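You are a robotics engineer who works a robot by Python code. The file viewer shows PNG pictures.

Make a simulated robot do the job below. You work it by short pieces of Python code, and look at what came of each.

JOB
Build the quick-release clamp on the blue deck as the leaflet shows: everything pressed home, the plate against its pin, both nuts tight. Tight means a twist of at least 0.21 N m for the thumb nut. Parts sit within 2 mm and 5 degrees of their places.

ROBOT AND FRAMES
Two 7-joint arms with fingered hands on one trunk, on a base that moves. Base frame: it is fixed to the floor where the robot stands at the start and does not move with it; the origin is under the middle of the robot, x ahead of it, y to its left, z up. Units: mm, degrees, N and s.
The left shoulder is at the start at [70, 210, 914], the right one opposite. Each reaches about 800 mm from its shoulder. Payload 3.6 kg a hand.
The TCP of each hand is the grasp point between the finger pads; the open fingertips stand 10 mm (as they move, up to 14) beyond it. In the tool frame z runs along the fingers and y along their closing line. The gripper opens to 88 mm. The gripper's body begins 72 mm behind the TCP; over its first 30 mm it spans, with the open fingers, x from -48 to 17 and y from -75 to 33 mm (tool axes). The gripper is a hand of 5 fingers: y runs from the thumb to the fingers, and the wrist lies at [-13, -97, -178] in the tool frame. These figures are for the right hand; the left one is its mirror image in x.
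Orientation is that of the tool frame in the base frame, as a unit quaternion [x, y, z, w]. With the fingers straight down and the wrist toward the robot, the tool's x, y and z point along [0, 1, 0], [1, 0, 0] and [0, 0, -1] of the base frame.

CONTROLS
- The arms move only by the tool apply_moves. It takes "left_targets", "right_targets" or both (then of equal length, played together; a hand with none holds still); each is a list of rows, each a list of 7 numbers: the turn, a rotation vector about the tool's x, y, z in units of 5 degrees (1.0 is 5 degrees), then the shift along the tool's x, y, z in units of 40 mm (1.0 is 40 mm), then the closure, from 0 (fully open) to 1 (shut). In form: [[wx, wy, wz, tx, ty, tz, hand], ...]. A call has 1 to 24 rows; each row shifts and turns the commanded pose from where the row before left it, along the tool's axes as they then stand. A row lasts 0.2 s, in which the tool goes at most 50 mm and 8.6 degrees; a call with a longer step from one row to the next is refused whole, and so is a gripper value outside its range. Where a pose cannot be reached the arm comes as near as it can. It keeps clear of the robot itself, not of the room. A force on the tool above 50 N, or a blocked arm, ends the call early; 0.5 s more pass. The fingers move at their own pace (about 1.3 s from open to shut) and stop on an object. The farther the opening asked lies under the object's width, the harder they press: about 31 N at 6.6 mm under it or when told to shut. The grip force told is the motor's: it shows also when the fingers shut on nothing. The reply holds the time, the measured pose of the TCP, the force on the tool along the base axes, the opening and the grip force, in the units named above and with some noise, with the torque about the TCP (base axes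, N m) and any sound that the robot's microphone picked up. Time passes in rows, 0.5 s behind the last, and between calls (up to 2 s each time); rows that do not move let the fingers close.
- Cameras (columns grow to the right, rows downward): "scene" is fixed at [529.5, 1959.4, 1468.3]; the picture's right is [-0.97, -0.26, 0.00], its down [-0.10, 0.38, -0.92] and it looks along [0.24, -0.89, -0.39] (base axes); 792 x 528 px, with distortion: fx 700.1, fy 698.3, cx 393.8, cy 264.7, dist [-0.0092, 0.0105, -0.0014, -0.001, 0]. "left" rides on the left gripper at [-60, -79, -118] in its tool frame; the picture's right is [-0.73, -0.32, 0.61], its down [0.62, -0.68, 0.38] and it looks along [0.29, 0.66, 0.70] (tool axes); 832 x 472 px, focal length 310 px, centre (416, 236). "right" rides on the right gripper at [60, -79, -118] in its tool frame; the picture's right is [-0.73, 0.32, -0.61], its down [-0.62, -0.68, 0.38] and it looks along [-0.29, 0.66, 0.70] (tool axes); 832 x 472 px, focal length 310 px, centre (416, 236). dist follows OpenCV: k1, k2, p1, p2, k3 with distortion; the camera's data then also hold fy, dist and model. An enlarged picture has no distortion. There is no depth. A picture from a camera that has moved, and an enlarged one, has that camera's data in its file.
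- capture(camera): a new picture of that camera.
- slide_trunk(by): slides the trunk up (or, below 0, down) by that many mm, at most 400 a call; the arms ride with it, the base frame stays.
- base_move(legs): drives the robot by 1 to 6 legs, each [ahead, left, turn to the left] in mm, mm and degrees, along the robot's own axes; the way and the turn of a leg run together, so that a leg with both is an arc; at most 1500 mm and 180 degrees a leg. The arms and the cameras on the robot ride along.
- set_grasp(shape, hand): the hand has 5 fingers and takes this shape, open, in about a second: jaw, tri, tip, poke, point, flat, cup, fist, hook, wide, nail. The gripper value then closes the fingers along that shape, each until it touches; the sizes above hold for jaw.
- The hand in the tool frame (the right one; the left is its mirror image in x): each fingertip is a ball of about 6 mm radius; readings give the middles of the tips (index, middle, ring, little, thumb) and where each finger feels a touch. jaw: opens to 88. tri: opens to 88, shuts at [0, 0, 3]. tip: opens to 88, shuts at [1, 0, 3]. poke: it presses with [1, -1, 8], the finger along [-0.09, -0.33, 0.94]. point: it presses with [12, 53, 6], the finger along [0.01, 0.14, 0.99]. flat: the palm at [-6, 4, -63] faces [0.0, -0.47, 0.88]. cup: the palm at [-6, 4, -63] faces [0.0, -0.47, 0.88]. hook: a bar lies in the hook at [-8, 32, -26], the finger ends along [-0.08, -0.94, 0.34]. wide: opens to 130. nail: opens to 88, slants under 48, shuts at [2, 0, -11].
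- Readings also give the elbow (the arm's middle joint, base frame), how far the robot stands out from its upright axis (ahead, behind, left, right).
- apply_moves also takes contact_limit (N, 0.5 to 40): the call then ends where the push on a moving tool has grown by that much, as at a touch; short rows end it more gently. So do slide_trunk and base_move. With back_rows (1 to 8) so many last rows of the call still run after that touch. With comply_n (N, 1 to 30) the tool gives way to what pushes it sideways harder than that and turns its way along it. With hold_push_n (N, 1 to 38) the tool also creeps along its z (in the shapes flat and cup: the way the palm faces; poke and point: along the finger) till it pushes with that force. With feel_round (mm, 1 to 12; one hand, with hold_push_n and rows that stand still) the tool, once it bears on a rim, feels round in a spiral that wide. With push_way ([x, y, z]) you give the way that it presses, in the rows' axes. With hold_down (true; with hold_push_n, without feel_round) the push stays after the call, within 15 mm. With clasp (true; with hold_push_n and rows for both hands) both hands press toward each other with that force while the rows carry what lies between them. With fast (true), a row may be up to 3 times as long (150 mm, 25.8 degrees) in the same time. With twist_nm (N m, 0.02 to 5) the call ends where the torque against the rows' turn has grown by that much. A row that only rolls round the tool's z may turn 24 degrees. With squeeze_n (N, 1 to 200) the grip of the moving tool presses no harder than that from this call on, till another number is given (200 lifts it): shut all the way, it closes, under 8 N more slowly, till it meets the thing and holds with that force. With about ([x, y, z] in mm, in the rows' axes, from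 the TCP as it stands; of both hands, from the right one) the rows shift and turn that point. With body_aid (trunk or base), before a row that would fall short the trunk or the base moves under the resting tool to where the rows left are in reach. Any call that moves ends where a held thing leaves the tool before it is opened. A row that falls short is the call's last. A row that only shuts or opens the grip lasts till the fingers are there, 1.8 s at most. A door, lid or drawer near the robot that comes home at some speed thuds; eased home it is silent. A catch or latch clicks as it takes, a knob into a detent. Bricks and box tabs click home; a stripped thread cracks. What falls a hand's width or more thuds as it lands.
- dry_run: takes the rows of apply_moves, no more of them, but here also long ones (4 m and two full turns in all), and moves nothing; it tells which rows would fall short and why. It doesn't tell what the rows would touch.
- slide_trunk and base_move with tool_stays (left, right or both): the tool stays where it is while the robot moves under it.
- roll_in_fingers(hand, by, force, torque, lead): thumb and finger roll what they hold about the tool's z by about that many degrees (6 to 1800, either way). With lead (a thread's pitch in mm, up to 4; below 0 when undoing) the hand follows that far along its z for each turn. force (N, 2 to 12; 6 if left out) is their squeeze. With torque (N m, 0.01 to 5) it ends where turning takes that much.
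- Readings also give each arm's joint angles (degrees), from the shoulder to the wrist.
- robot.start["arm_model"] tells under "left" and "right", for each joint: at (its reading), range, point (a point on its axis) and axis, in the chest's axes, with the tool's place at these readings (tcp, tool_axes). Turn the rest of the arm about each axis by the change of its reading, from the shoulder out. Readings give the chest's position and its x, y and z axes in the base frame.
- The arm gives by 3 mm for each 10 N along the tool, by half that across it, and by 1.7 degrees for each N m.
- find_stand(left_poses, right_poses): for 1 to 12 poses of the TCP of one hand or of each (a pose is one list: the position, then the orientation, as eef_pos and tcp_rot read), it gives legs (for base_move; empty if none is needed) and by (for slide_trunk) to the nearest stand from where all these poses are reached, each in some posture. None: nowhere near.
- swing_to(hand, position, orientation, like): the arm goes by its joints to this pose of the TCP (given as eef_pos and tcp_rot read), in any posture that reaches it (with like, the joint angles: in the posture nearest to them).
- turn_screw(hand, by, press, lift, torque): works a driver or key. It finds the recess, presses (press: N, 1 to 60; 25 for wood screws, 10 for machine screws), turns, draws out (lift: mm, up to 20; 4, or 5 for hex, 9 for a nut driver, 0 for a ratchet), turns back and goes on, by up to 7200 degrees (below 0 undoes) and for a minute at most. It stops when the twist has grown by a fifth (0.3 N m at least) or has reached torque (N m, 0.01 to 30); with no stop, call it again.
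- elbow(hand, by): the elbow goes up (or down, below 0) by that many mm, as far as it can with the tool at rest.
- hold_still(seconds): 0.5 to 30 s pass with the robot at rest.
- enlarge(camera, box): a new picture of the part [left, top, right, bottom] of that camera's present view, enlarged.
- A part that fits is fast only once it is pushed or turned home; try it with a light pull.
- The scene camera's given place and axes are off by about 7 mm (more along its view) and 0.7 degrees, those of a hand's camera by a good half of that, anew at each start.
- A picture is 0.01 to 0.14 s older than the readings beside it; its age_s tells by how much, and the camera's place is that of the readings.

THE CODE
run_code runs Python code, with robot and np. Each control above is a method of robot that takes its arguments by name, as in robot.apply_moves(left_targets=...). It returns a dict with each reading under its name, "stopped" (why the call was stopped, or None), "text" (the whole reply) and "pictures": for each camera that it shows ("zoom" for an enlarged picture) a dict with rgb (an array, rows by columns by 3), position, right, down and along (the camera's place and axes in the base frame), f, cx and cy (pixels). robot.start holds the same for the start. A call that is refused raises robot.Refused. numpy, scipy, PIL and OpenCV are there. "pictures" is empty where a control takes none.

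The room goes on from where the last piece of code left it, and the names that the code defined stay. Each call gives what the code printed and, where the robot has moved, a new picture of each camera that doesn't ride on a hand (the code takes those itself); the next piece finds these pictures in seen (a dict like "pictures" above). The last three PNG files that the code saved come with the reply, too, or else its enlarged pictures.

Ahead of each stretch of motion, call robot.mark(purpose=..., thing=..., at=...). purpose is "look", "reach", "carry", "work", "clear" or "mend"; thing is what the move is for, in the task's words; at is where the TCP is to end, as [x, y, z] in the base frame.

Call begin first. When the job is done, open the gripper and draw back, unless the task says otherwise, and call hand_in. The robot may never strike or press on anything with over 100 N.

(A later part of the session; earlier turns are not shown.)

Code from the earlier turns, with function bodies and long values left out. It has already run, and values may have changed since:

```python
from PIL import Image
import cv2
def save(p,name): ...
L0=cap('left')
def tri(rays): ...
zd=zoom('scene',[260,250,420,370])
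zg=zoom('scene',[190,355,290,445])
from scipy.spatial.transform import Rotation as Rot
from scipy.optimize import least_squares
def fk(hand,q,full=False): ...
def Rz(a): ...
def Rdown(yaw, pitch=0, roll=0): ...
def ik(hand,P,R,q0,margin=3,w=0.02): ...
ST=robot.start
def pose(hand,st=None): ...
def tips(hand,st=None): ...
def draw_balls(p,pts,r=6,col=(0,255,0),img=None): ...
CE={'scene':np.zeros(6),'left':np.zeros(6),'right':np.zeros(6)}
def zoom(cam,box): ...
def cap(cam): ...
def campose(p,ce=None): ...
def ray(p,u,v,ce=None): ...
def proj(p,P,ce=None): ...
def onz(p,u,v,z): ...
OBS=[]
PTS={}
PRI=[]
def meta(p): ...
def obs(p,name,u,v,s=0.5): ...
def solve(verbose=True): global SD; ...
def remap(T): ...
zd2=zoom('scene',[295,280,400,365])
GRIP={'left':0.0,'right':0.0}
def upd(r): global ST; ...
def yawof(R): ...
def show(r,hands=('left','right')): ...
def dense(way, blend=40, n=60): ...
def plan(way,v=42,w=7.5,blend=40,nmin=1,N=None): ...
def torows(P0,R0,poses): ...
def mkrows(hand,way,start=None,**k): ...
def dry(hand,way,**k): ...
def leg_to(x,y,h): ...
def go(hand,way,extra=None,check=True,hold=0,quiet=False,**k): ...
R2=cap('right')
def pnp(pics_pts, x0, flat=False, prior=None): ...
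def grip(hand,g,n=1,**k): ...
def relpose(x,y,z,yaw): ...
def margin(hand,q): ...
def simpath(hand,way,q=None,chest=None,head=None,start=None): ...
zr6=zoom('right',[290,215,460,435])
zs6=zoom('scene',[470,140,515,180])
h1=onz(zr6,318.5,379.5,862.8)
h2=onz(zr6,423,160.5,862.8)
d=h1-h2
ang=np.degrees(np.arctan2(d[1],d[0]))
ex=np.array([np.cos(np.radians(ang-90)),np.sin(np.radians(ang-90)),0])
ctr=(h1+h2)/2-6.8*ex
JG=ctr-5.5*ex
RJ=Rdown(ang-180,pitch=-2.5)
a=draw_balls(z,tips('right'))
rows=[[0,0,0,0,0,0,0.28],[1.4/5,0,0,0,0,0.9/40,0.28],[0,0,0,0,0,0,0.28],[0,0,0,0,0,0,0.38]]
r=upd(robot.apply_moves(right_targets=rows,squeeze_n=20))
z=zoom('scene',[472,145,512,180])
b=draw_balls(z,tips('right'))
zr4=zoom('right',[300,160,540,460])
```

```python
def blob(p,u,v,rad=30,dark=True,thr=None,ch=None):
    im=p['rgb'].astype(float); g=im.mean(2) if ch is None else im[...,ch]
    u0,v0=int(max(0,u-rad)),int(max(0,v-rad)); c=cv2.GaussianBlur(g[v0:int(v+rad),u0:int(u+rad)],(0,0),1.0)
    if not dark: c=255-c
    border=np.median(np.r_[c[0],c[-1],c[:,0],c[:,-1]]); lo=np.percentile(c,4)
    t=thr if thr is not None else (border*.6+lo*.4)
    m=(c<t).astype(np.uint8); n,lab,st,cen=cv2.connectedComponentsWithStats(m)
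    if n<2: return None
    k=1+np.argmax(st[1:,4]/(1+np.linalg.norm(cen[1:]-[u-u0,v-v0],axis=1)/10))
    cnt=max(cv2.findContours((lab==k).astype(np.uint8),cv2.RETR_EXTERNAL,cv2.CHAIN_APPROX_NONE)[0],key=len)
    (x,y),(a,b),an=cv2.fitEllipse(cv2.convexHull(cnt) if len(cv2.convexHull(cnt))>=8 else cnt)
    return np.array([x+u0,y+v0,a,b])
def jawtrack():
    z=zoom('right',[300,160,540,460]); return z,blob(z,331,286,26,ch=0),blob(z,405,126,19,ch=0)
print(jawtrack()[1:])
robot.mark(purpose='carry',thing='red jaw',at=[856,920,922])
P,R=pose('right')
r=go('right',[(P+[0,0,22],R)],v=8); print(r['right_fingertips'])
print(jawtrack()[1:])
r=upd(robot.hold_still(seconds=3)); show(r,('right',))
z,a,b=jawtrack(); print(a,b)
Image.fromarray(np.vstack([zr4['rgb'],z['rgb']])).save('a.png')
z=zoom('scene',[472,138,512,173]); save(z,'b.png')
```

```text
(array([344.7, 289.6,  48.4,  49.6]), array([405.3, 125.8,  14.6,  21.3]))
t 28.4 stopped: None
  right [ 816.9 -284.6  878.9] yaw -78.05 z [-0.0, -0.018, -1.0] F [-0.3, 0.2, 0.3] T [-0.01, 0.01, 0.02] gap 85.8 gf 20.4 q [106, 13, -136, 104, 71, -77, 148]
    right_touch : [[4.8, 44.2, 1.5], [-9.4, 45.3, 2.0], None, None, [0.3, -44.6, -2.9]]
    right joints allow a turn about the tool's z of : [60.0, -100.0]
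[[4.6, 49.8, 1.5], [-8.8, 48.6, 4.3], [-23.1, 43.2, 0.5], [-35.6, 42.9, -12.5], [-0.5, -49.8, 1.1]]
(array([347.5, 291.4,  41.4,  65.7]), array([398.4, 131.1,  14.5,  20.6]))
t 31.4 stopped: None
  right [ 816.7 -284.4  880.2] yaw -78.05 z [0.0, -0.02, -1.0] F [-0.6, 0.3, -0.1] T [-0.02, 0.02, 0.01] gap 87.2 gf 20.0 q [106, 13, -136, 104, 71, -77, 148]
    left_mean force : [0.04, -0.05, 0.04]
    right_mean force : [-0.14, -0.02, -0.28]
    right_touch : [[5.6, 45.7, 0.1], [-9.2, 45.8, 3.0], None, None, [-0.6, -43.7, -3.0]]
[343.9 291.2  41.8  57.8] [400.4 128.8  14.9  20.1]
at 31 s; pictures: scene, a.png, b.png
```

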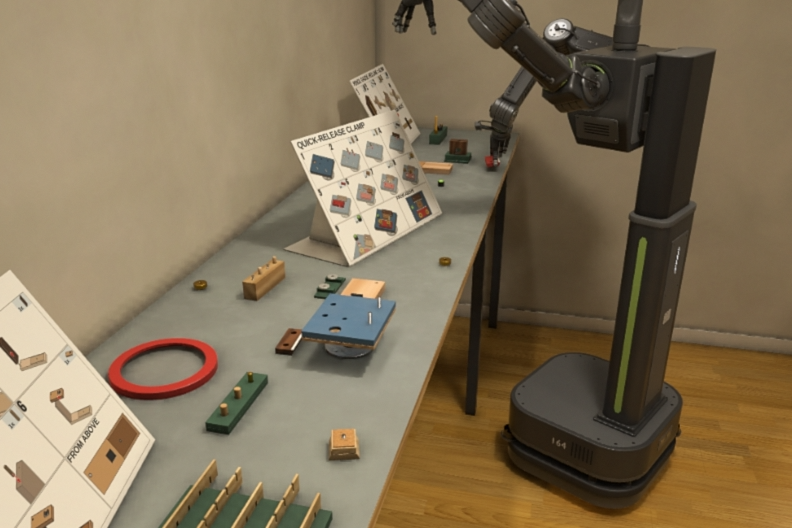

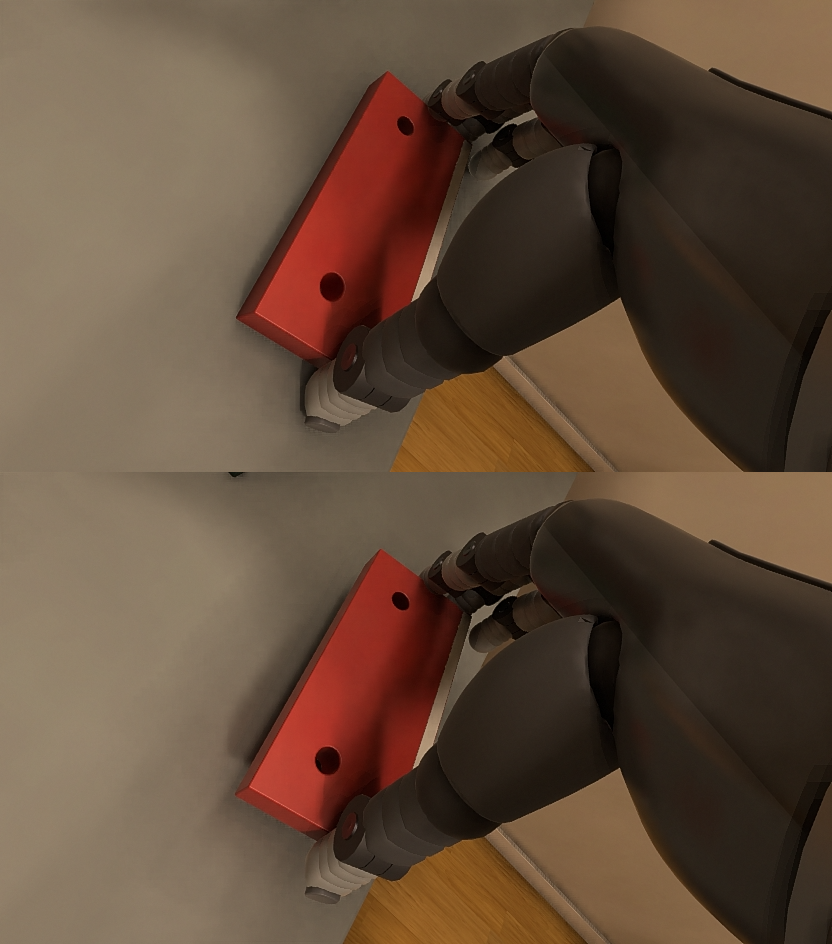

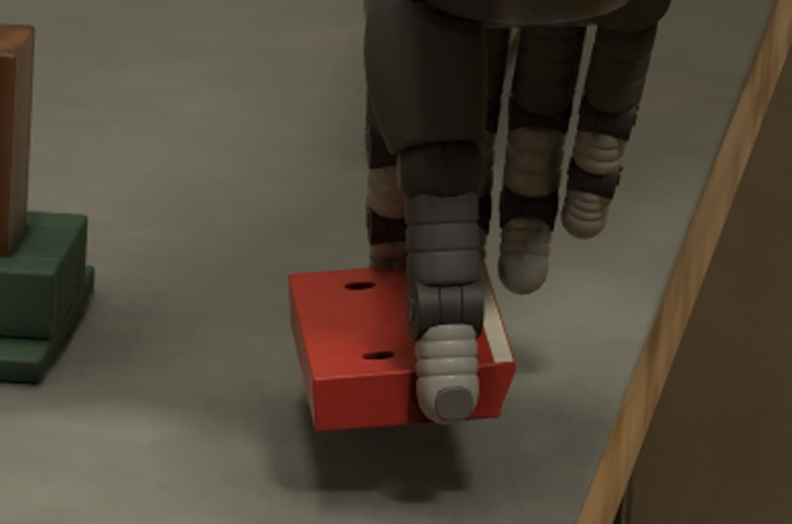

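```python
def jawtrack():
    z=zoom('right',[370,180,450,260]); return z
za=jawtrack(); sa=zoom('scene',[472,138,512,173])
r=upd(robot.hold_still(seconds=5)); show(r,('right',))
zb=jawtrack(); sb=zoom('scene',[472,138,512,173])
Image.fromarray(np.vstack([za['rgb'],zb['rgb']])).save('a.png')
Image.fromarray(np.vstack([sa['rgb'],sb['rgb']])).save('b.png')
print(cv2.phaseCorrelate(za['rgb'][:,:560,0].astype(np.float32),zb['rgb'][:,:560,0].astype(np.float32)))
```

```text
t 36.4 stopped: None
  right [ 816.7 -284.4  880.2] yaw -78.05 z [0.0, -0.02, -1.0] F [-0.2, -0.2, 0.1] T [-0.01, -0.01, -0.02] gap 87.7 gf 20.0 q [106, 13, -136, 104, 71, -77, 148]
    left_mean force : [-0.11, -0.09, -0.15]
    right_mean force : [-0.01, 0.09, -0.26]
    right_touch : [[5.2, 46.0, 0.0], [-8.5, 46.3, 2.9], None, None, [-0.2, -43.8, -3.4]]
((-0.9077614674735628, 0.45638530593072346), 0.38315546380148996)
at 36 s; pictures: scene, a.png, b.png
```

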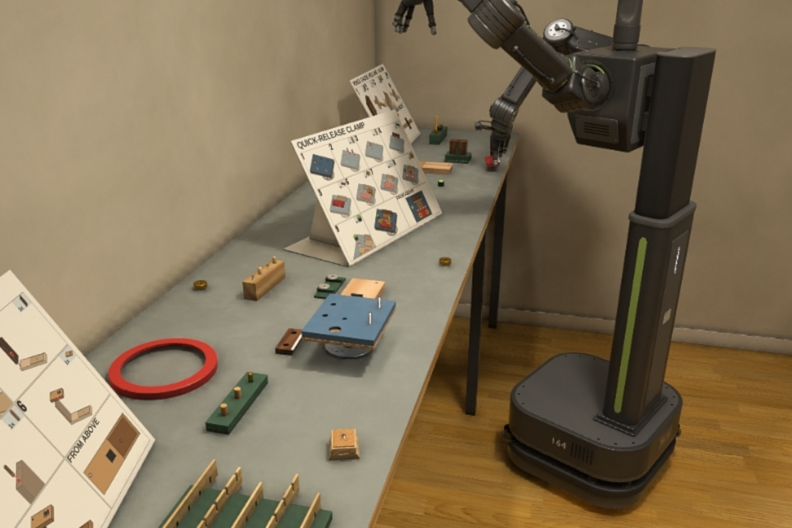

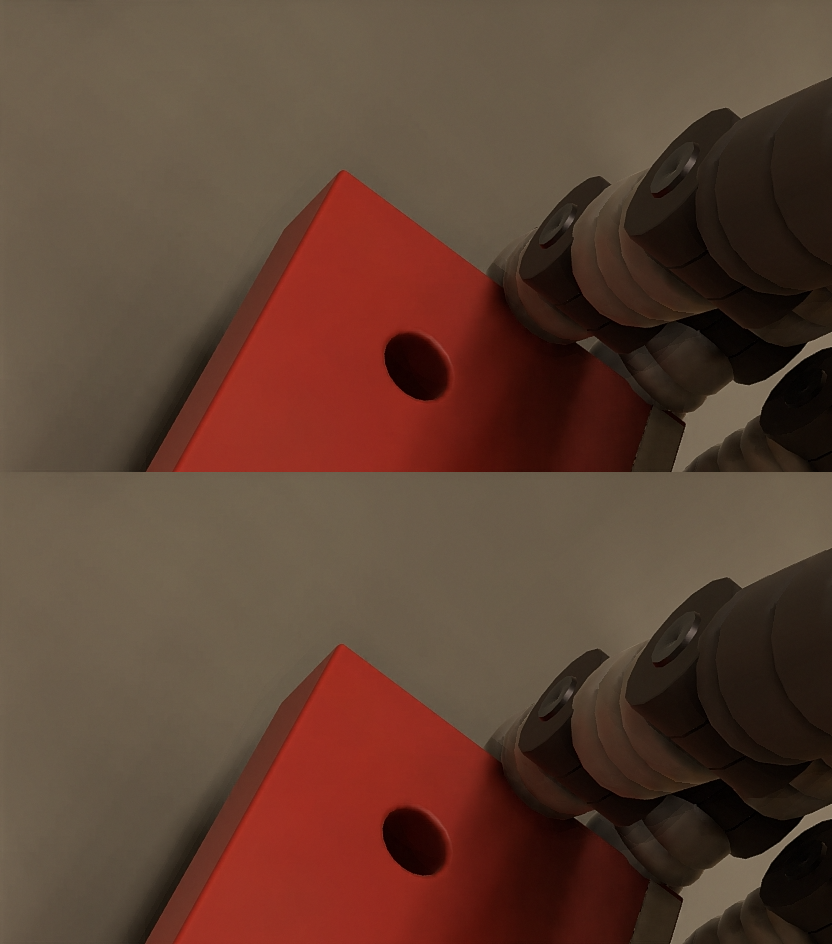

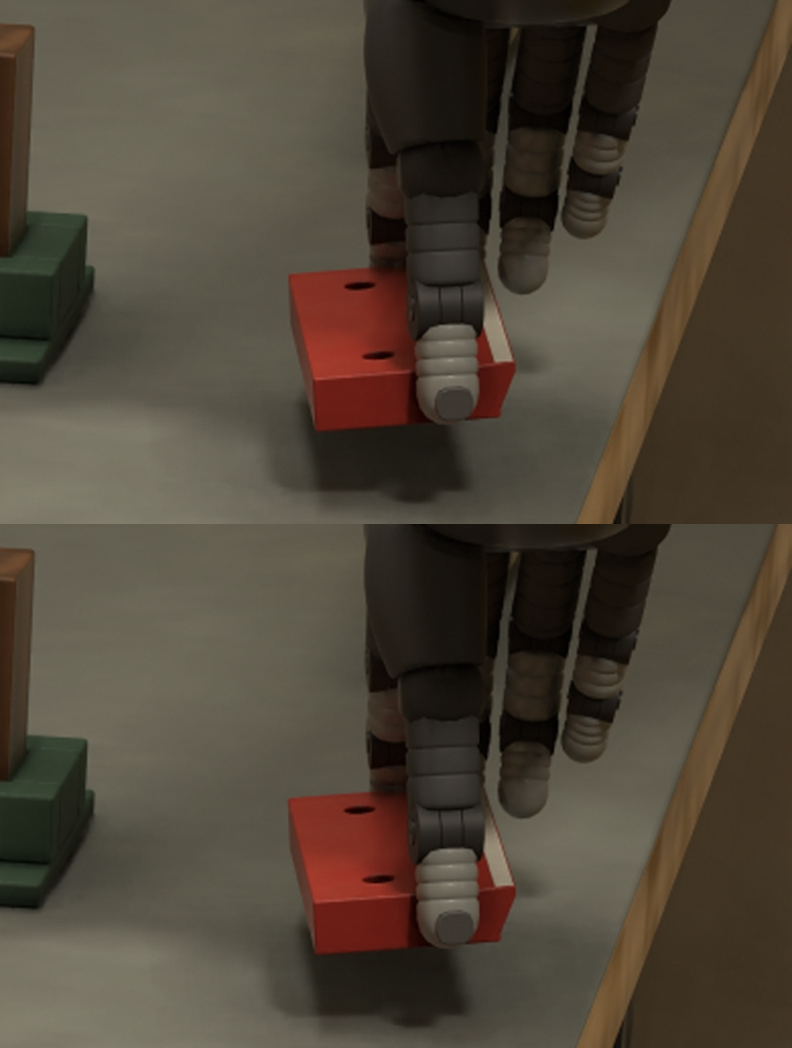

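```python
def fakecam(hand,P,R):
    s=1 if hand=='right' else -1
    p0=R2 if hand=='right' else L0
    P0,R0_=(np.array([838.7,-233.3,917.9]),Rot.from_quat([0.997,0.08,-0.001,0.002]).as_matrix()) if hand=='right' else pose('left',robot.start)
    M=R@R0_.T
    return dict(cam=hand,position=P+M@(p0['position']-P0),right=M@p0['right'],down=M@p0['down'],along=M@p0['along'],f=309.5,cx=416,cy=236)
C=np.array([410,940,1192.]);H=1.7
pts=np.array([[938,944,912],[939,900,912],[902,946,912],[855,890,912],[1000,960,862],[1018,716,865],[1002,1150,880]])
for rel,yaw in [((440,-280,990),45),((440,-280,990),30),((450,-300,970),30),((480,-280,990),40)]:
    P=C*[1,1,0]+Rz(H)@np.array(rel); R=Rdown(yaw+H)
    print(rel,yaw,proj(fakecam('right',P,R),pts).round().tolist())
    simpath('right',[(P,R)],None,C,H)
```

```text
(440, -280, 990) 45 [[357.0, 58.0], [367.0, 91.0], [325.0, 44.0], [285.0, 72.0], [378.0, 96.0], [441.0, 269.0], [355.0, -17.0]]
[858.1 673.2 990. ] yaw 47 [115, 82, -122, 121, 95, -46, -10] err 0.0 0.0 min margin 23
(440, -280, 990) 30 [[286.0, 20.0], [306.0, 60.0], [244.0, 8.0], [206.0, 54.0], [317.0, 58.0], [421.0, 237.0], [258.0, -85.0]]
[858.1 673.2 990. ] yaw 32 [121, 83, -128, 126, 78, -46, 17] err 0.0 0.0 min margin 18
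(450, -300, 970) 30 [[272.0, -22.0], [294.0, 21.0], [225.0, -40.0], [179.0, 2.0], [308.0, 28.0], [418.0, 216.0], [246.0, -122.0]]
[868.7 653.5 970. ] yaw 32 [119, 83, -130, 122, 80, -42, 12] err 0.0 0.0 min margin 17
(480, -280, 990) 40 [[297.0, 33.0], [310.0, 71.0], [255.0, 16.0], [201.0, 50.0], [331.0, 76.0], [410.0, 265.0], [299.0, -53.0]]
[898.1 674.4 990. ] yaw 42 [113, 75, -121, 114, 94, -43, -4] err 0.0 0.0 min margin 26
at 36 s; pictures: none, as the robot has not moved
```

```python
P,R=pose('right')
Pc,Rc=relpose(440,-275,1005,45)
way=[(P+[0,0,45],R),(Pc,Rc)]
r=go('right',way,blend=40,v=30,w=7)
if not r['stopped']:
    r=upd(robot.base_move(legs=[leg_to(410,940,1.7)])); show(r); print(ST['robot x, y, heading'],ST['chest position'])
zc=jawtrack(); print(cv2.phaseCorrelate(za['rgb'][150:,250:560,0].astype(np.float32),zc['rgb'][150:,250:560,0].astype(np.float32)))
R3=cap('right');L3=cap('left'); save(R3,'a.png'); save(L3,'b.png'); save(zc,'c.png')
```

```text
t 40.4 stopped: None
  right [ 700.6 -400.8 1003.5] yaw 19.79 z [-0.0, 0.003, -1.0] F [0.3, 0.0, -1.0] T [0.0, -0.02, 0.01] gap 85.2 gf 20.0 q [116, 82, -120, 122, 96, -47, -9]
    right_touch : [[4.5, 45.1, 2.5], [-10.8, 44.9, 4.1], None, None, [0.3, -45.2, -2.2]]
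    right joints allow a turn about the tool's z of : [110.0, -90.0]
t 45.9 stopped: None
  left [ 871.1 1259.9 1311.9] yaw 1.62 z [-0.001, -0.001, -1.0] F [0.7, -0.7, -0.7] T [0.0, 0.01, -0.02] gap 87.8 gf 0.0 q [162, 58, -128, 98, 107, -81, 32]
  right [ 861.8  669.2 1005. ] yaw 46.93 z [0.001, 0.004, -1.0] F [0.1, -0.1, -0.5] T [0.04, -0.02, 0.01] gap 85.3 gf 19.9 q [116, 82, -120, 121, 96, -47, -9]
    right_touch : [[5.2, 44.8, 1.9], [-10.2, 45.7, 3.7], None, None, [-0.3, -45.5, -2.1]]
[408.7, 929.8, 1.8] [412.1, 930.4, 1195.0]
((-4.667285664692173, -1.5765656941766792), 0.014124749324939869)
at 46 s; pictures: scene, a.png, b.png, c.png
```

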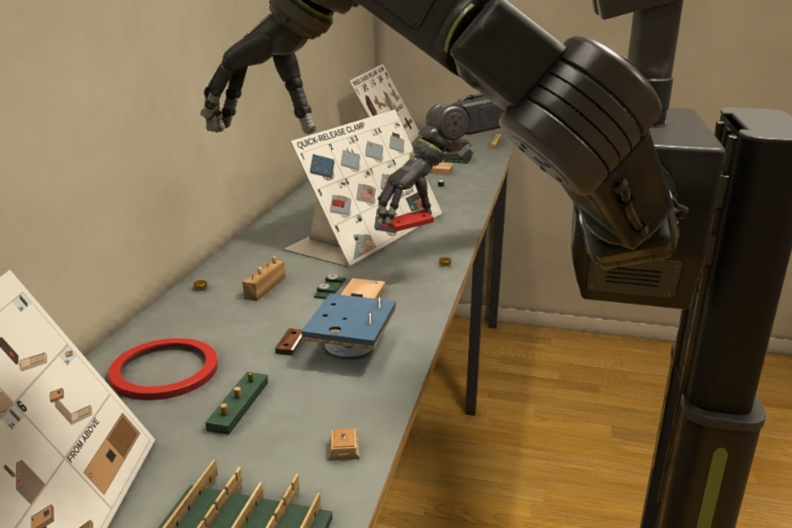

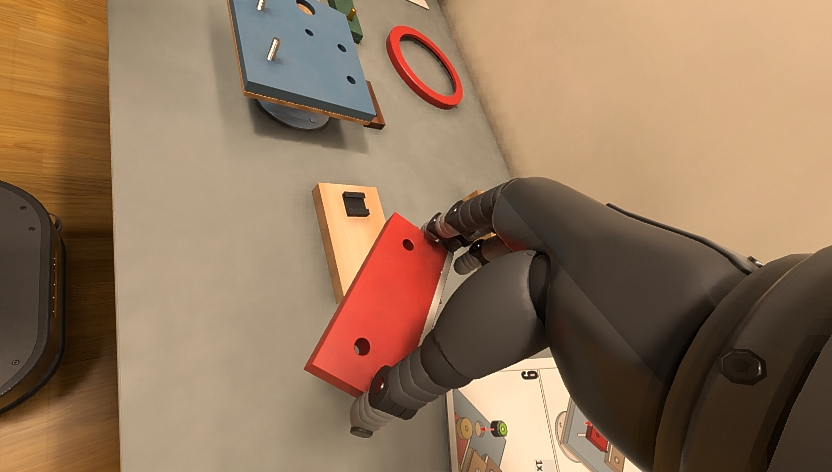

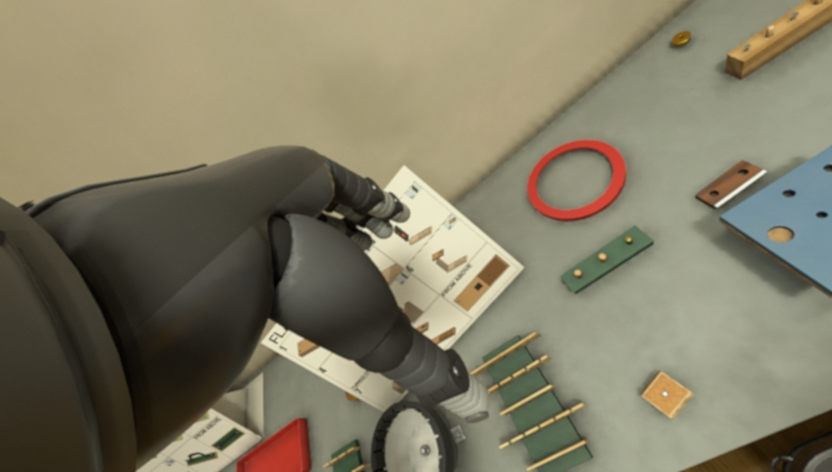

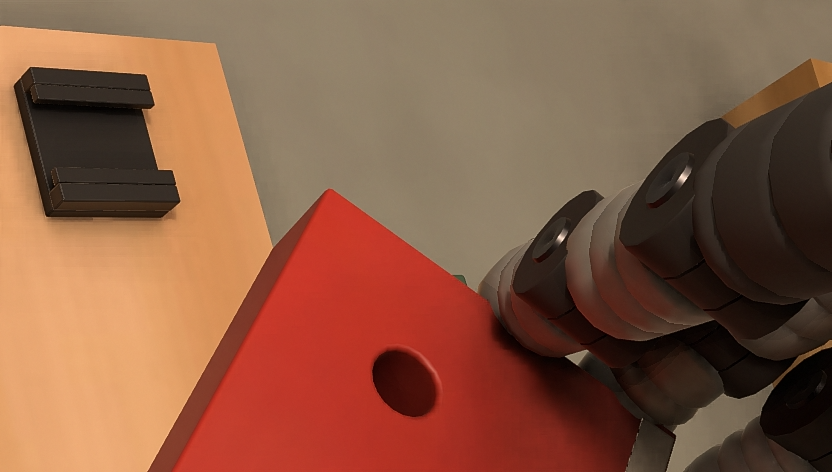

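```python
r=upd(robot.hold_still(seconds=3)); show(r,('right',)); print(r['right_fingertips'])
zc=jawtrack(); 
zsj=zoom('scene',[370,190,445,240])
Image.fromarray(np.vstack([zc['rgb'][:,:792],zsj['rgb']])).save('c.png')
zRd=zoom('right',[215,0,400,135]); zLd=zoom('left',[670,140,832,260]); zLg=zoom('left',[545,215,670,300])
save(zRd,'a.png'); Image.fromarray(np.vstack([zLd['rgb'],zLg['rgb']])).save('b.png')
```

```text
t 48.9 stopped: None
  right [ 861.6  669.4 1005.1] yaw 46.93 z [0.001, 0.004, -1.0] F [-0.6, -0.2, 0.3] T [-0.01, 0.0, 0.01] gap 87.4 gf 19.9 q [116, 82, -120, 121, 96, -47, -9]
    left_mean force : [-0.11, -0.02, 0.08]
    right_mean force : [-0.09, -0.04, -0.34]
    right_touch : [[4.8, 45.9, 1.4], [-9.1, 44.7, 4.1], None, None, [-1.2, -45.3, -2.3]]
[[5.4, 49.4, 1.9], [-9.0, 49.4, 3.8], [-23.0, 42.0, -0.4], [-35.6, 42.9, -12.5], [-0.5, -48.9, 1.0]]
at 49 s; pictures: scene, c.png, a.png, b.png
```

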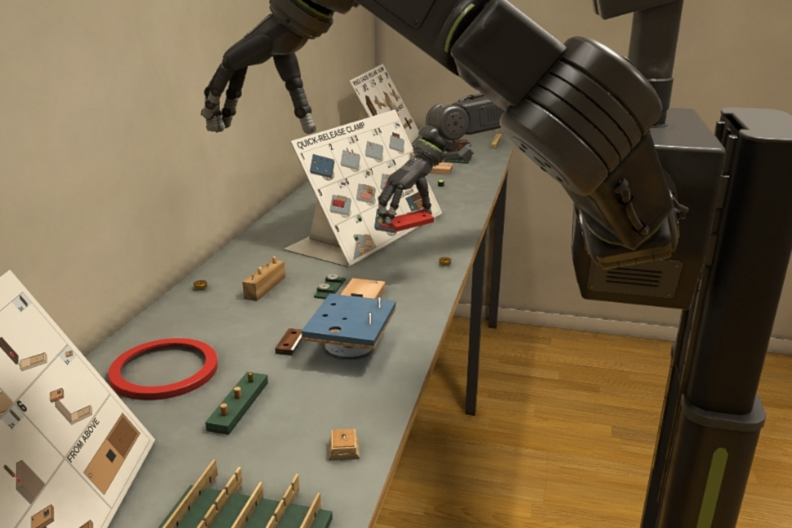

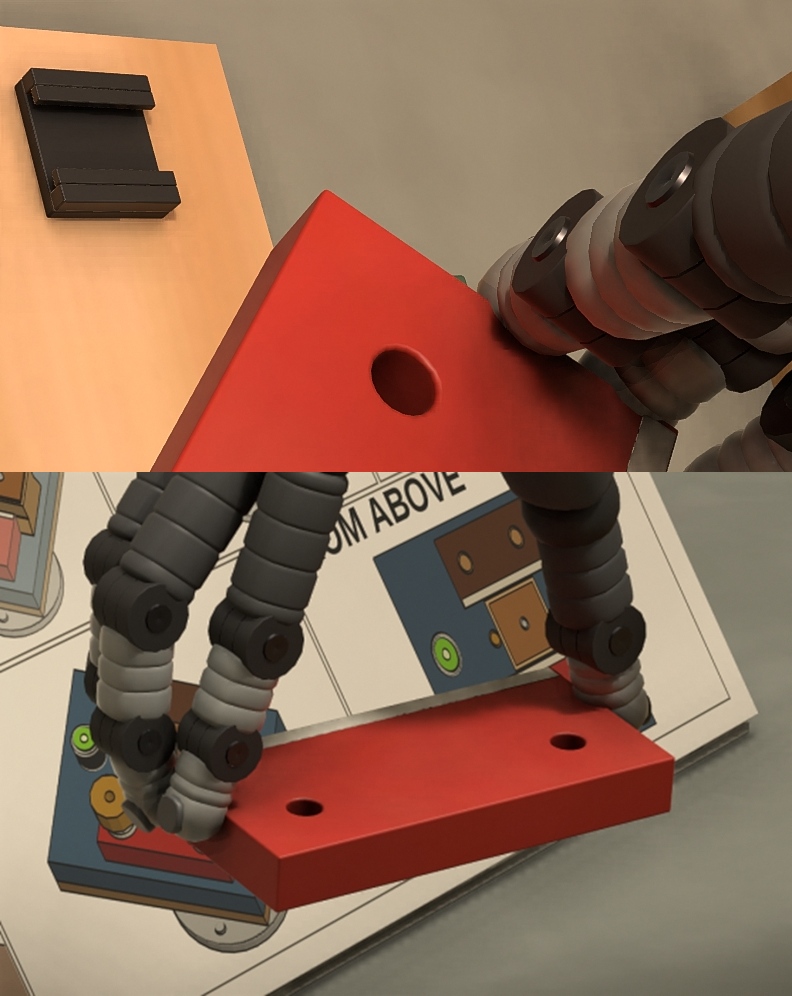

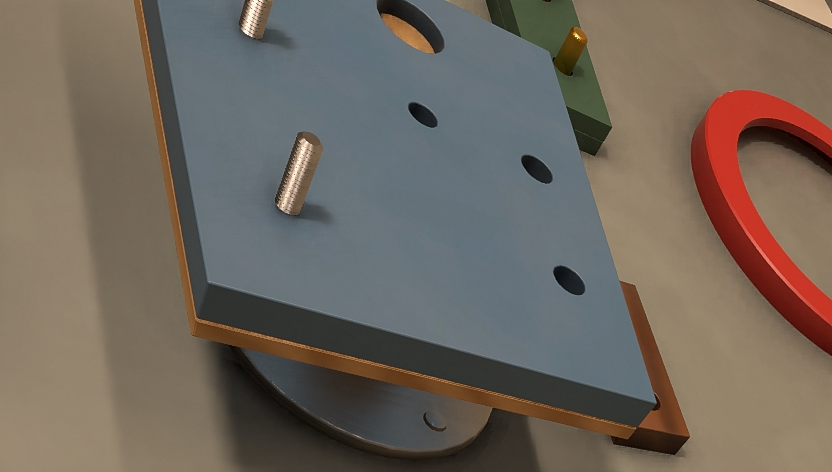

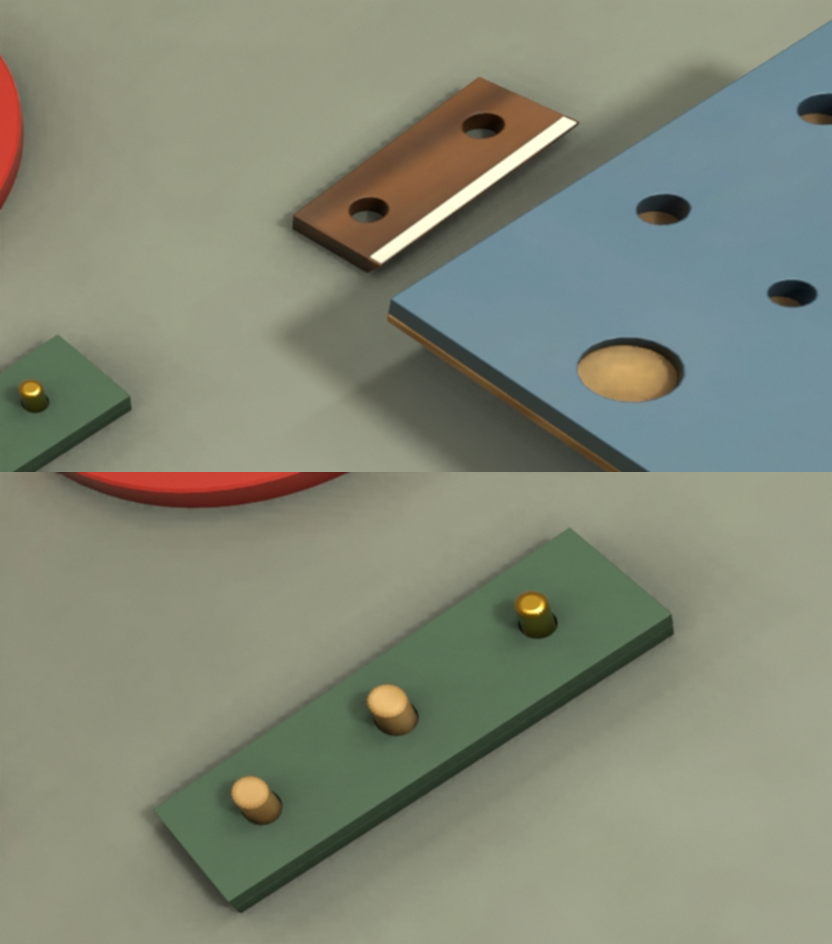

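```python
def solve(verbose=True):
    names=sorted({o[1] for o in OBS if isinstance(o[1],str)})
    for n in names:
        if n not in PTS:
            rs=[ray(o[0],o[2],o[3]) for o in OBS if isinstance(o[1],str) and o[1]==n]
            PTS[n]=tri(rs)[0] if len(rs)>1 else rs[0][0]+rs[0][1]*(900-rs[0][0][2])/rs[0][1][2]
    cams=['scene','left','right']
    key=lambda o:(o[0]['cam'],)+tuple(np.round(o[0]['position'],1)) if (o[0]['cam']!='scene' and isinstance(o[1],str)) else None
    keys=sorted({key(o) for o in OBS if key(o)}); nk=len(keys); nn=len(names)
    x0=np.r_[np.concatenate([CE[c] for c in cams]),np.concatenate([PTS[n] for n in names]),np.concatenate([NUI.get(k,np.zeros(6)) for k in keys])]
    sig={'scene':np.array([.7,.7,.7,7,7,12]),'left':np.array([.45,.45,.45,4,4,6]),'right':np.array([.45,.45,.45,4,4,6])}
    A=[(o[0]['cam'],np.array(o[0]['position'],float),np.array([o[0]['right'],o[0]['down'],o[0]['along']],float).T,np.array([(o[2]-o[0]['cx'])/o[0]['f'],(o[3]-o[0]['cy'])/o[0].get('fy',o[0]['f'])])) for o in OBS]
    ci=np.array([cams.index(a[0]) for a in A]); O=np.array([a[1] for a in A]); RR=np.array([a[2] for a in A]); UV=np.array([a[3] for a in A]); SG=np.array([o[4] for o in OBS])
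    ki=np.array([keys.index(key(o)) if key(o) else nk for o in OBS])
    pi=np.array([names.index(o[1]) if isinstance(o[1],str) else -1 for o in OBS]); FX=np.array([np.zeros(3) if isinstance(o[1],str) else o[1] for o in OBS])
    def res(x):
        E=x[:18].reshape(3,6); PP=x[18:18+3*nn].reshape(-1,3); NN=np.vstack([x[18+3*nn:].reshape(-1,6),np.zeros(6)])
        X=np.where(pi[:,None]>=0,PP[pi],FX)-O-NN[ki,3:]
        X=X-np.cross(np.radians(NN[ki,:3]),X)
        Xc=np.einsum('ni,nij->nj',X,RR)-E[ci,3:]
        Re=Rot.from_rotvec(np.radians(E[:,:3])).as_matrix()
        Xc=np.einsum('ni,nij->nj',Xc,Re[ci])
        return (Xc[:,:2]-UV*Xc[:,2:])
    def f(x):
        out=[(res(x)/SG[:,None]).ravel()]+[x[6*i:6*i+6]/sig[c] for i,c in enumerate(cams)]
        pt={n:x[18+3*i:21+3*i] for i,n in enumerate(names)}
        out+=[np.atleast_1d(g(pt)) for g in PRI]
        out.append((x[18:18+3*nn]-x0[18:18+3*nn])/300)
        out.append((x[18+3*nn:].reshape(-1,6)/[.07,.07,.07,1,1,1]).ravel())
        return np.concatenate(out)
    s=least_squares(f,x0,loss='soft_l1',f_scale=2)
    for i,c in enumerate(cams): CE[c]=s.x[6*i:6*i+6]
    for i,n in enumerate(names): PTS[n]=s.x[18+3*i:21+3*i]
    for i,k in enumerate(keys): NUI[k]=s.x[18+3*nn+6*i:24+3*nn+6*i]
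    cov=np.linalg.inv(s.jac.T@s.jac); sd=np.sqrt(np.diag(cov)); r=res(s.x)
    global SD; SD={n:sd[18+3*i:21+3*i] for i,n in enumerate(names)}
    if verbose:
        for i,c in enumerate(cams): print(c,np.round(CE[c],2).tolist(),'sd',np.round(sd[6*i:6*i+6],2).tolist())
        for i,n in enumerate(names):
            if verbose is True or n in verbose: print(n,PTS[n],'sd',SD[n],'res',[round(float(np.linalg.norm(r[k])),1) for k in np.where(pi==i)[0]])
        print('fixed res',[round(float(np.linalg.norm(r[k])),1) for k in np.where(pi<0)[0]])
        print('nuis',[(k[0][0],np.round(NUI[k][3:],1).tolist()) for k in keys][-12:])
NUI={}
zd2['cam']='scene'
D={'dh1':[(zd2,257.5,217.5),(zRd,537,169),(zLd,663.5,209)],'dh2':[(zd2,308.5,148.5),(zRd,569.5,280)],'ph':[(zd2,377.5,238.5),(zRd,423,114.5),(zLd,792,293.5)],
 'bh':[(zd2,319,302.5),(zRd,410.5,23),(zLd,631,370)],'dNL':[(zd2,112,314),(zRd,549.5,51),(zLd,392,299)],'dFL':[(zd2,289,84),(zRd,656,403)],'dFR':[(zd2,692,128.5),(zRd,208.5,282)],
 'st2top':[(zd2,591,103.5),(zRd,311,139)],
 'fh1':[(zd,160,413),(zLd,369,209.5)],'fh2':[(zd,195,360),(zLd,483.5,125)],
 'dw1':[(zg,300,289),(zLg,249.5,791-472)],'dw2':[(zg,379.5,191),(zLg,387,699-472)],'pin':[(zg,453,101.5),(zLg,532,603-472),(zRd,578.5,32)],
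 'hNL':[(zg,194.5,392),(zLg,156,812-472)],'hNR':[(zg,327,414),(zLg,230,903-472)],'hFR':[(zg,555.5,114),(zLg,671,615-472)],'hFL':[(zg,436,97),(zLg,570,528-472),(zRd,611.5,126.5)]}
for n,l in D.items():
    for p,u,v in l: obs(p,n,u,v,.4)
solve(list(D))
print('block',[onz(R3,u,v,868) for u,v in [(319,182),(376,187),(345,293)]],onz(zd,591,138,868),onz(zd,450,124,868),'edge',onz(R3,110,100,851),onz(R3,119,400,851))
```

```text
scene [-0.44, -0.6, -0.48, -3.31, -7.91, 6.62] sd [0.06, 0.07, 0.1, 2.13, 1.86, 2.77]
left [-0.34, 0.51, 0.17, -1.4, 3.0, 8.27] sd [0.16, 0.13, 0.1, 0.61, 0.68, 1.25]
right [-0.22, 0.08, 0.13, 1.5, -4.96, 2.61] sd [0.15, 0.12, 0.12, 0.56, 0.66, 0.99]
bh [ 897.5 1003.   918.4] sd [1.2 1.2 1.3] res [0.2, 0.1, 0.1]
dFL [952.4 878.6 917.9] sd [1.1 1.1 1.3] res [0.1, 0.1]
dFR [829.4 875.3 918.4] sd [1.  1.1 1.2] res [0.1, 0.1]
dNL [ 948.7 1023.9  918.3] sd [1.2 1.2 1.4] res [0.3, 0.3, 0.1]
dh1 [930.8 961.7 918.2] sd [1.2 1.2 1.3] res [0.1, 0.0, 0.0]
dh2 [931.9 917.7 918.3] sd [1.1 1.1 1.3] res [0.0, 0.0]
dw1 [ 998.1 1200.8  882.7] sd [1.6 1.3 1.7] res [0.1, 0.1]
dw2 [ 999.3 1155.9  882.9] sd [1.5 1.3 1.6] res [0.1, 0.1]
fh1 [996.7 983.9 862.5] sd [1.4 1.5 1.6] res [0.1, 0.1]
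fh2 [1000.4  940.1  862.6] sd [1.4 1.6 1.7] res [0.1, 0.1]
hFL [1018.9 1087.   866.3] sd [1.5 1.3 1.6] res [0.0, 0.1, 0.0]
hFR [ 983.1 1086.4  866.6] sd [1.4 1.3 1.6] res [0.1, 0.1]
hNL [1014.7 1226.1  866. ] sd [1.6 1.4 1.7] res [0.3, 0.3]
hNR [ 979.3 1225.3  866. ] sd [1.6 1.3 1.7] res [0.0, 0.0]
ph [894.8 964.2 918.2] sd [1.1 1.2 1.3] res [0.1, 0.0, 0.0]
pin [1000.3 1111.3  882.6] sd [1.4 1.3 1.6] res [0.1, 0.2, 0.3]
st2top [850.3 907.6 938.9] sd [1.  1.2 1.2] res [0.0, 0.0]
fixed res [0.3, 0.3, 0.4, 0.3, 0.5, 0.3, 0.5, 0.9, 0.3, 0.2, 0.6, 0.9, 0.3]
nuis [('l', [-0.4, 0.1, -0.3]), ('l', [0.2, 0.0, 0.1]), ('l', [-0.4, -0.3, 0.2]), ('r', [-0.2, 0.1, -0.1]), ('r', [-0.2, 0.1, -0.3]), ('r', [0.1, -0.0, -0.2]), ('r', [1.0, 0.2, 0.5])]
block [array([898.9, 820.2, 868. ]), array([968. , 821.5, 868. ]), array([902.2, 704.9, 868. ])] [901.4 698.  868. ] [970.5 701.4 868. ] edge [747.5 885.9 851. ] [753.  665.2 851. ]
at 49 s; pictures: none, as the robot has not moved
```

```python
P,R=pose('right')
L=[(zsj,(0,30,0),304,335),(zsj,(0,-30,0),568,269),(zsj,(-14.6,44.7,0),279,385),(zsj,(-14.6,-44.7,0),674,288),(zsj,(-14.6,44.7,-11),276,439),(zsj,(-14.6,-44.7,-11),671,339),
   (zc,(0,30,0),406,381),(zc,(-14.6,44.7,0),326,190),(zc,(28.3,44.7,0),677,433),(R3,(0,-30,0),362,346.5)]
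t,Rj,e=pnp(L,[850,680,1003,0,0,-43]); print(t,Rot.from_matrix(Rj).as_euler('ZYX',degrees=True),e)
tj=R.T@(t-P); Rjt=R.T@Rj; print('in tool',tj,np.round(Rjt,3))
# jaw flat at yaw 1.5, hole-middle on top at (829,720,862.5)
Rw=Rz(1.5); Rt=Rw@Rjt.T; Pt=np.array([829,720,862.5])-Rt@tj; print(Pt,yawof(Rt),Rt[:,2].round(3))
print(np.array(ST['right_fingertips'])@Rt.T+Pt)
simpath('right',[(Pt+[0,0,40],Rt),(Pt,Rt)]);
```

```text
[ 851.9  678.5 1003.2] [-42.3  -8.   -1.8] 0.3949974465886612
in tool [13.3  0.   1.9] [[-1.   0.   0.1]
 [ 0.   1.   0. ]
 [-0.1  0.  -1. ]]
[842.5 720.1 862.5] 90.6643160012871 [-0.1  0.  -1. ]
[[836.3 769.5 863. ]
 [850.3 769.8 859.1]
 [864.8 762.5 861.1]
 [879.  763.2 871.3]
 [843.4 671.3 859.9]]
[842.5 720.1 902.5] yaw 91 [88, 63, -110, 101, 127, -55, -68] err 0.0 0.0 min margin 26
[842.5 720.1 862.5] yaw 91 [83, 61, -111, 97, 128, -52, -73] err 0.0 0.0 min margin 29
at 49 s; pictures: none, as the robot has not moved
```

```python
robot.mark(purpose='carry',thing='red jaw',at=Pt.round(1).tolist())
r=go('right',[(Pt+[0,0,45],Rt),(Pt+[0,0,5],Rt)],v=25,w=6,blend=25)
if not r['stopped']:
    r=go('right',[(Pt+[0,0,-3],Rt)],v=2.5,contact_limit=2,check=False)
z=zoom('scene',[380,250,450,310]); save(z,'a.png'); save(cap('right'),'b.png')
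```

```text
t 51.5 stopped: None
  right [842.5 720.1 867.8] yaw 90.56 z [-0.136, 0.031, -0.99] F [1.3, -1.2, -0.7] T [-0.01, 0.0, 0.02] gap 85.4 gf 19.8 q [88, 61, -116, 98, 130, -50, -74]
    right_touch : [[4.2, 45.0, 2.9], [-9.3, 45.2, 3.9], None, None, [0.0, -44.8, -1.2]]
    right joints allow a turn about the tool's z of : [30.0, -70.0]
t 53.0 stopped: stopped in row 5 (right hand): the force on the tool changed by as much as was asked; the commanded pose now lies on the row's line, as far along as the tool got
  right [843.8 719.7 861.9] yaw 90.56 z [-0.136, 0.031, -0.99] F [0.5, -0.6, 0.3] T [0.01, 0.06, -0.05] gap 85.3 gf 19.6 q [87, 60, -116, 97, 130, -50, -74]
    right_touch : [[4.3, 44.9, 2.1], [-10.1, 45.0, 4.0], None, None, [0.4, -44.9, -1.6]]
    right joints allow a turn about the tool's z of : [30.0, -70.0]
    stopped in row 5 (right hand) : the force on the tool changed by as much as was asked; the commanded pose now lies on the row's line, as far along as the tool got
at 53 s; pictures: scene, a.png, b.png
```

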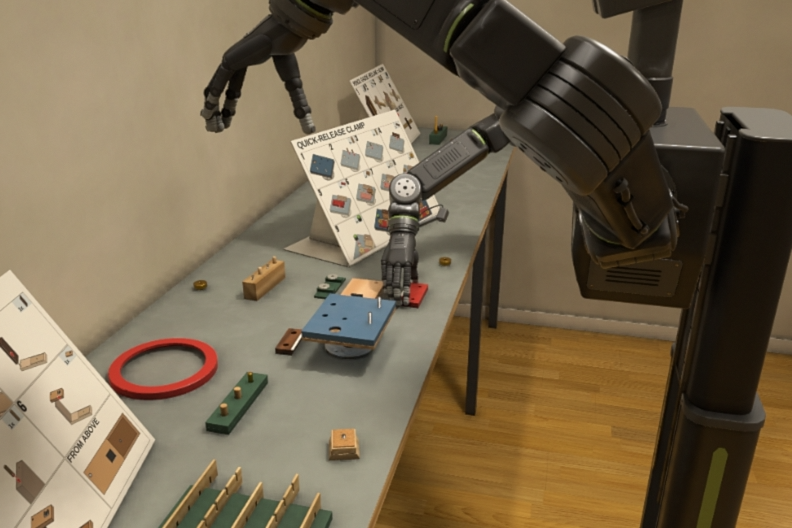

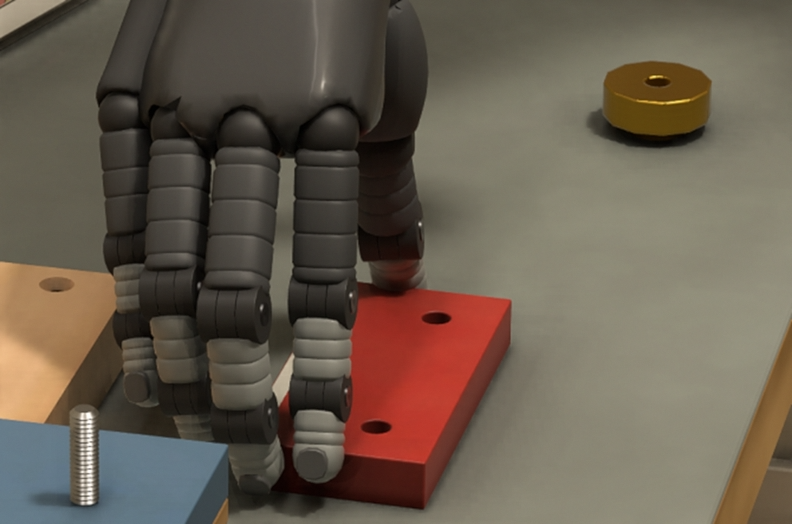

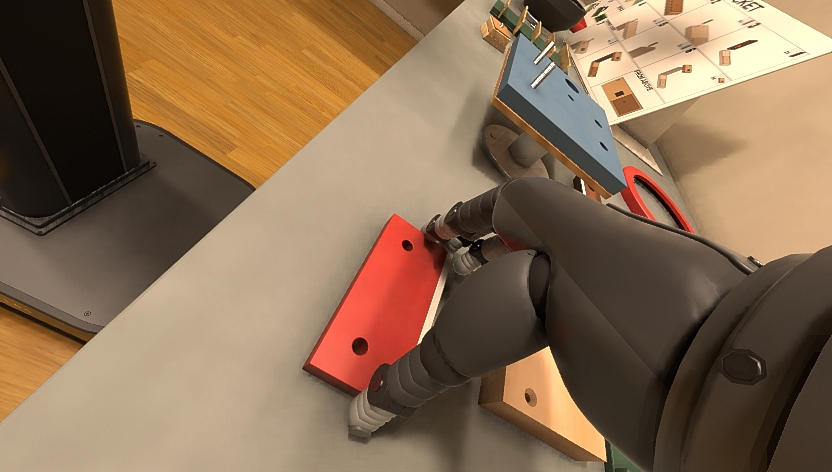

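```python
zRd2=zoom('right',[480,25,640,205]); save(zRd2,'c.png')
def go2(wl,wr,check=True,hold=0,**k):
    pk={x:k.pop(x) for x in ('v','w','blend') if x in k}
    N=max(len(mkrows('left',wl,**pk)),len(mkrows('right',wr,**pk)))
    a=mkrows('left',wl,N=N,**pk); b=mkrows('right',wr,N=N,**pk)
    a+=[[0]*6+[a[-1][6]]]*hold; b+=[[0]*6+[b[-1][6]]]*hold
    if check:
        d=robot.dry_run(left_targets=a[:24],right_targets=b[:24])
        if not d['text'].startswith('every row is in reach'):
            print('DRY:',d['text']); raise RuntimeError('not in reach')
    for i in range(0,len(a),24):
        r=upd(robot.apply_moves(left_targets=a[i:i+24],right_targets=b[i:i+24],**k))
        GRIP['left']=a[i:i+24][-1][6]; GRIP['right']=b[i:i+24][-1][6]
        if r['stopped']: break
    show(r); return r
robot.mark(purpose='clear',thing='red jaw',at=[845,690,985])
r=grip('right',0.2)
r=upd(robot.set_grasp(shape='tri',hand='left')); print(r['left_fingertips'],r['left_finger_gap'])
P,R=pose('right')
YL=-15
DW=PTS['dw2'].copy(); G1=DW+[0,0,-2.5]
robot.mark(purpose='reach',thing='first dowel',at=G1.round(1).tolist())
r=go2([(G1+[-20,15,150],Rdown(YL),0.6),(G1+[0,0,45],Rdown(YL),0.68)],[(P+[0,0,40],R),((850,680,985),Rdown(42))],blend=60)
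print(r['left_fingertips'])
zl=zoom('left',[330,150,560,400]); Image.fromarray(draw_balls(zl,tips('left'))).save('a.png'); zL4=zl
z=zoom('scene',[195,330,285,425]); Image.fromarray(draw_balls(z,tips('left'))).save('b.png'); zS4=z
```

```text
t 55.3 stopped: None
  right [843.6 719.6 861.9] yaw 90.45 z [-0.136, 0.031, -0.99] F [0.0, -0.4, 0.1] T [-0.05, -0.03, -0.02] gap 100.8 gf 0.1 q [87, 60, -116, 98, 130, -50, -74]
    left_mean force : [0.08, -0.06, -0.06]
    right_mean force : [0.01, 0.12, 0.05]
    right joints allow a turn about the tool's z of : [30.0, -70.0]
  tips [[4.7, 56.6, -0.8], [-10.0, 58.5, -1.5], [-22.4, 58.0, -5.9], [-36.6, 55.1, -20.9], [-0.5, -58.3, -2.9]]
[[-6.6, 48.6, 2.0], [7.0, 49.6, 2.2], [21.2, -5.8, -44.4], [31.4, -7.0, -47.7], [-0.5, -50.0, 1.0]] 86.2
t 60.2 stopped: None
  left [1000.6 1154.3  926.8] yaw -15.11 z [-0.003, 0.0, -1.0] F [0.5, -0.9, -0.8] T [-0.01, -0.01, 0.03] gap 28.3 gf 0.2 q [102, 46, -124, 95, 66, -34, 49]
  right [853.3 681.4 985.3] yaw 42.10 z [-0.005, 0.002, -1.0] F [-0.3, 0.4, -0.7] T [0.03, -0.02, -0.01] gap 100.6 gf 0.1 q [109, 82, -118, 126, 85, -45, 4]
    left joints allow a turn about the tool's z of : [10.0, -110.0]
    right joints allow a turn about the tool's z of : [120.0, -100.0]
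[[-6.9, 19.9, 4.0], [7.5, 19.2, 2.8], [21.3, -5.6, -45.6], [31.3, -6.3, -51.6], [-0.2, -19.1, 2.1]]
at 60 s; pictures: scene, c.png, a.png, b.png
```

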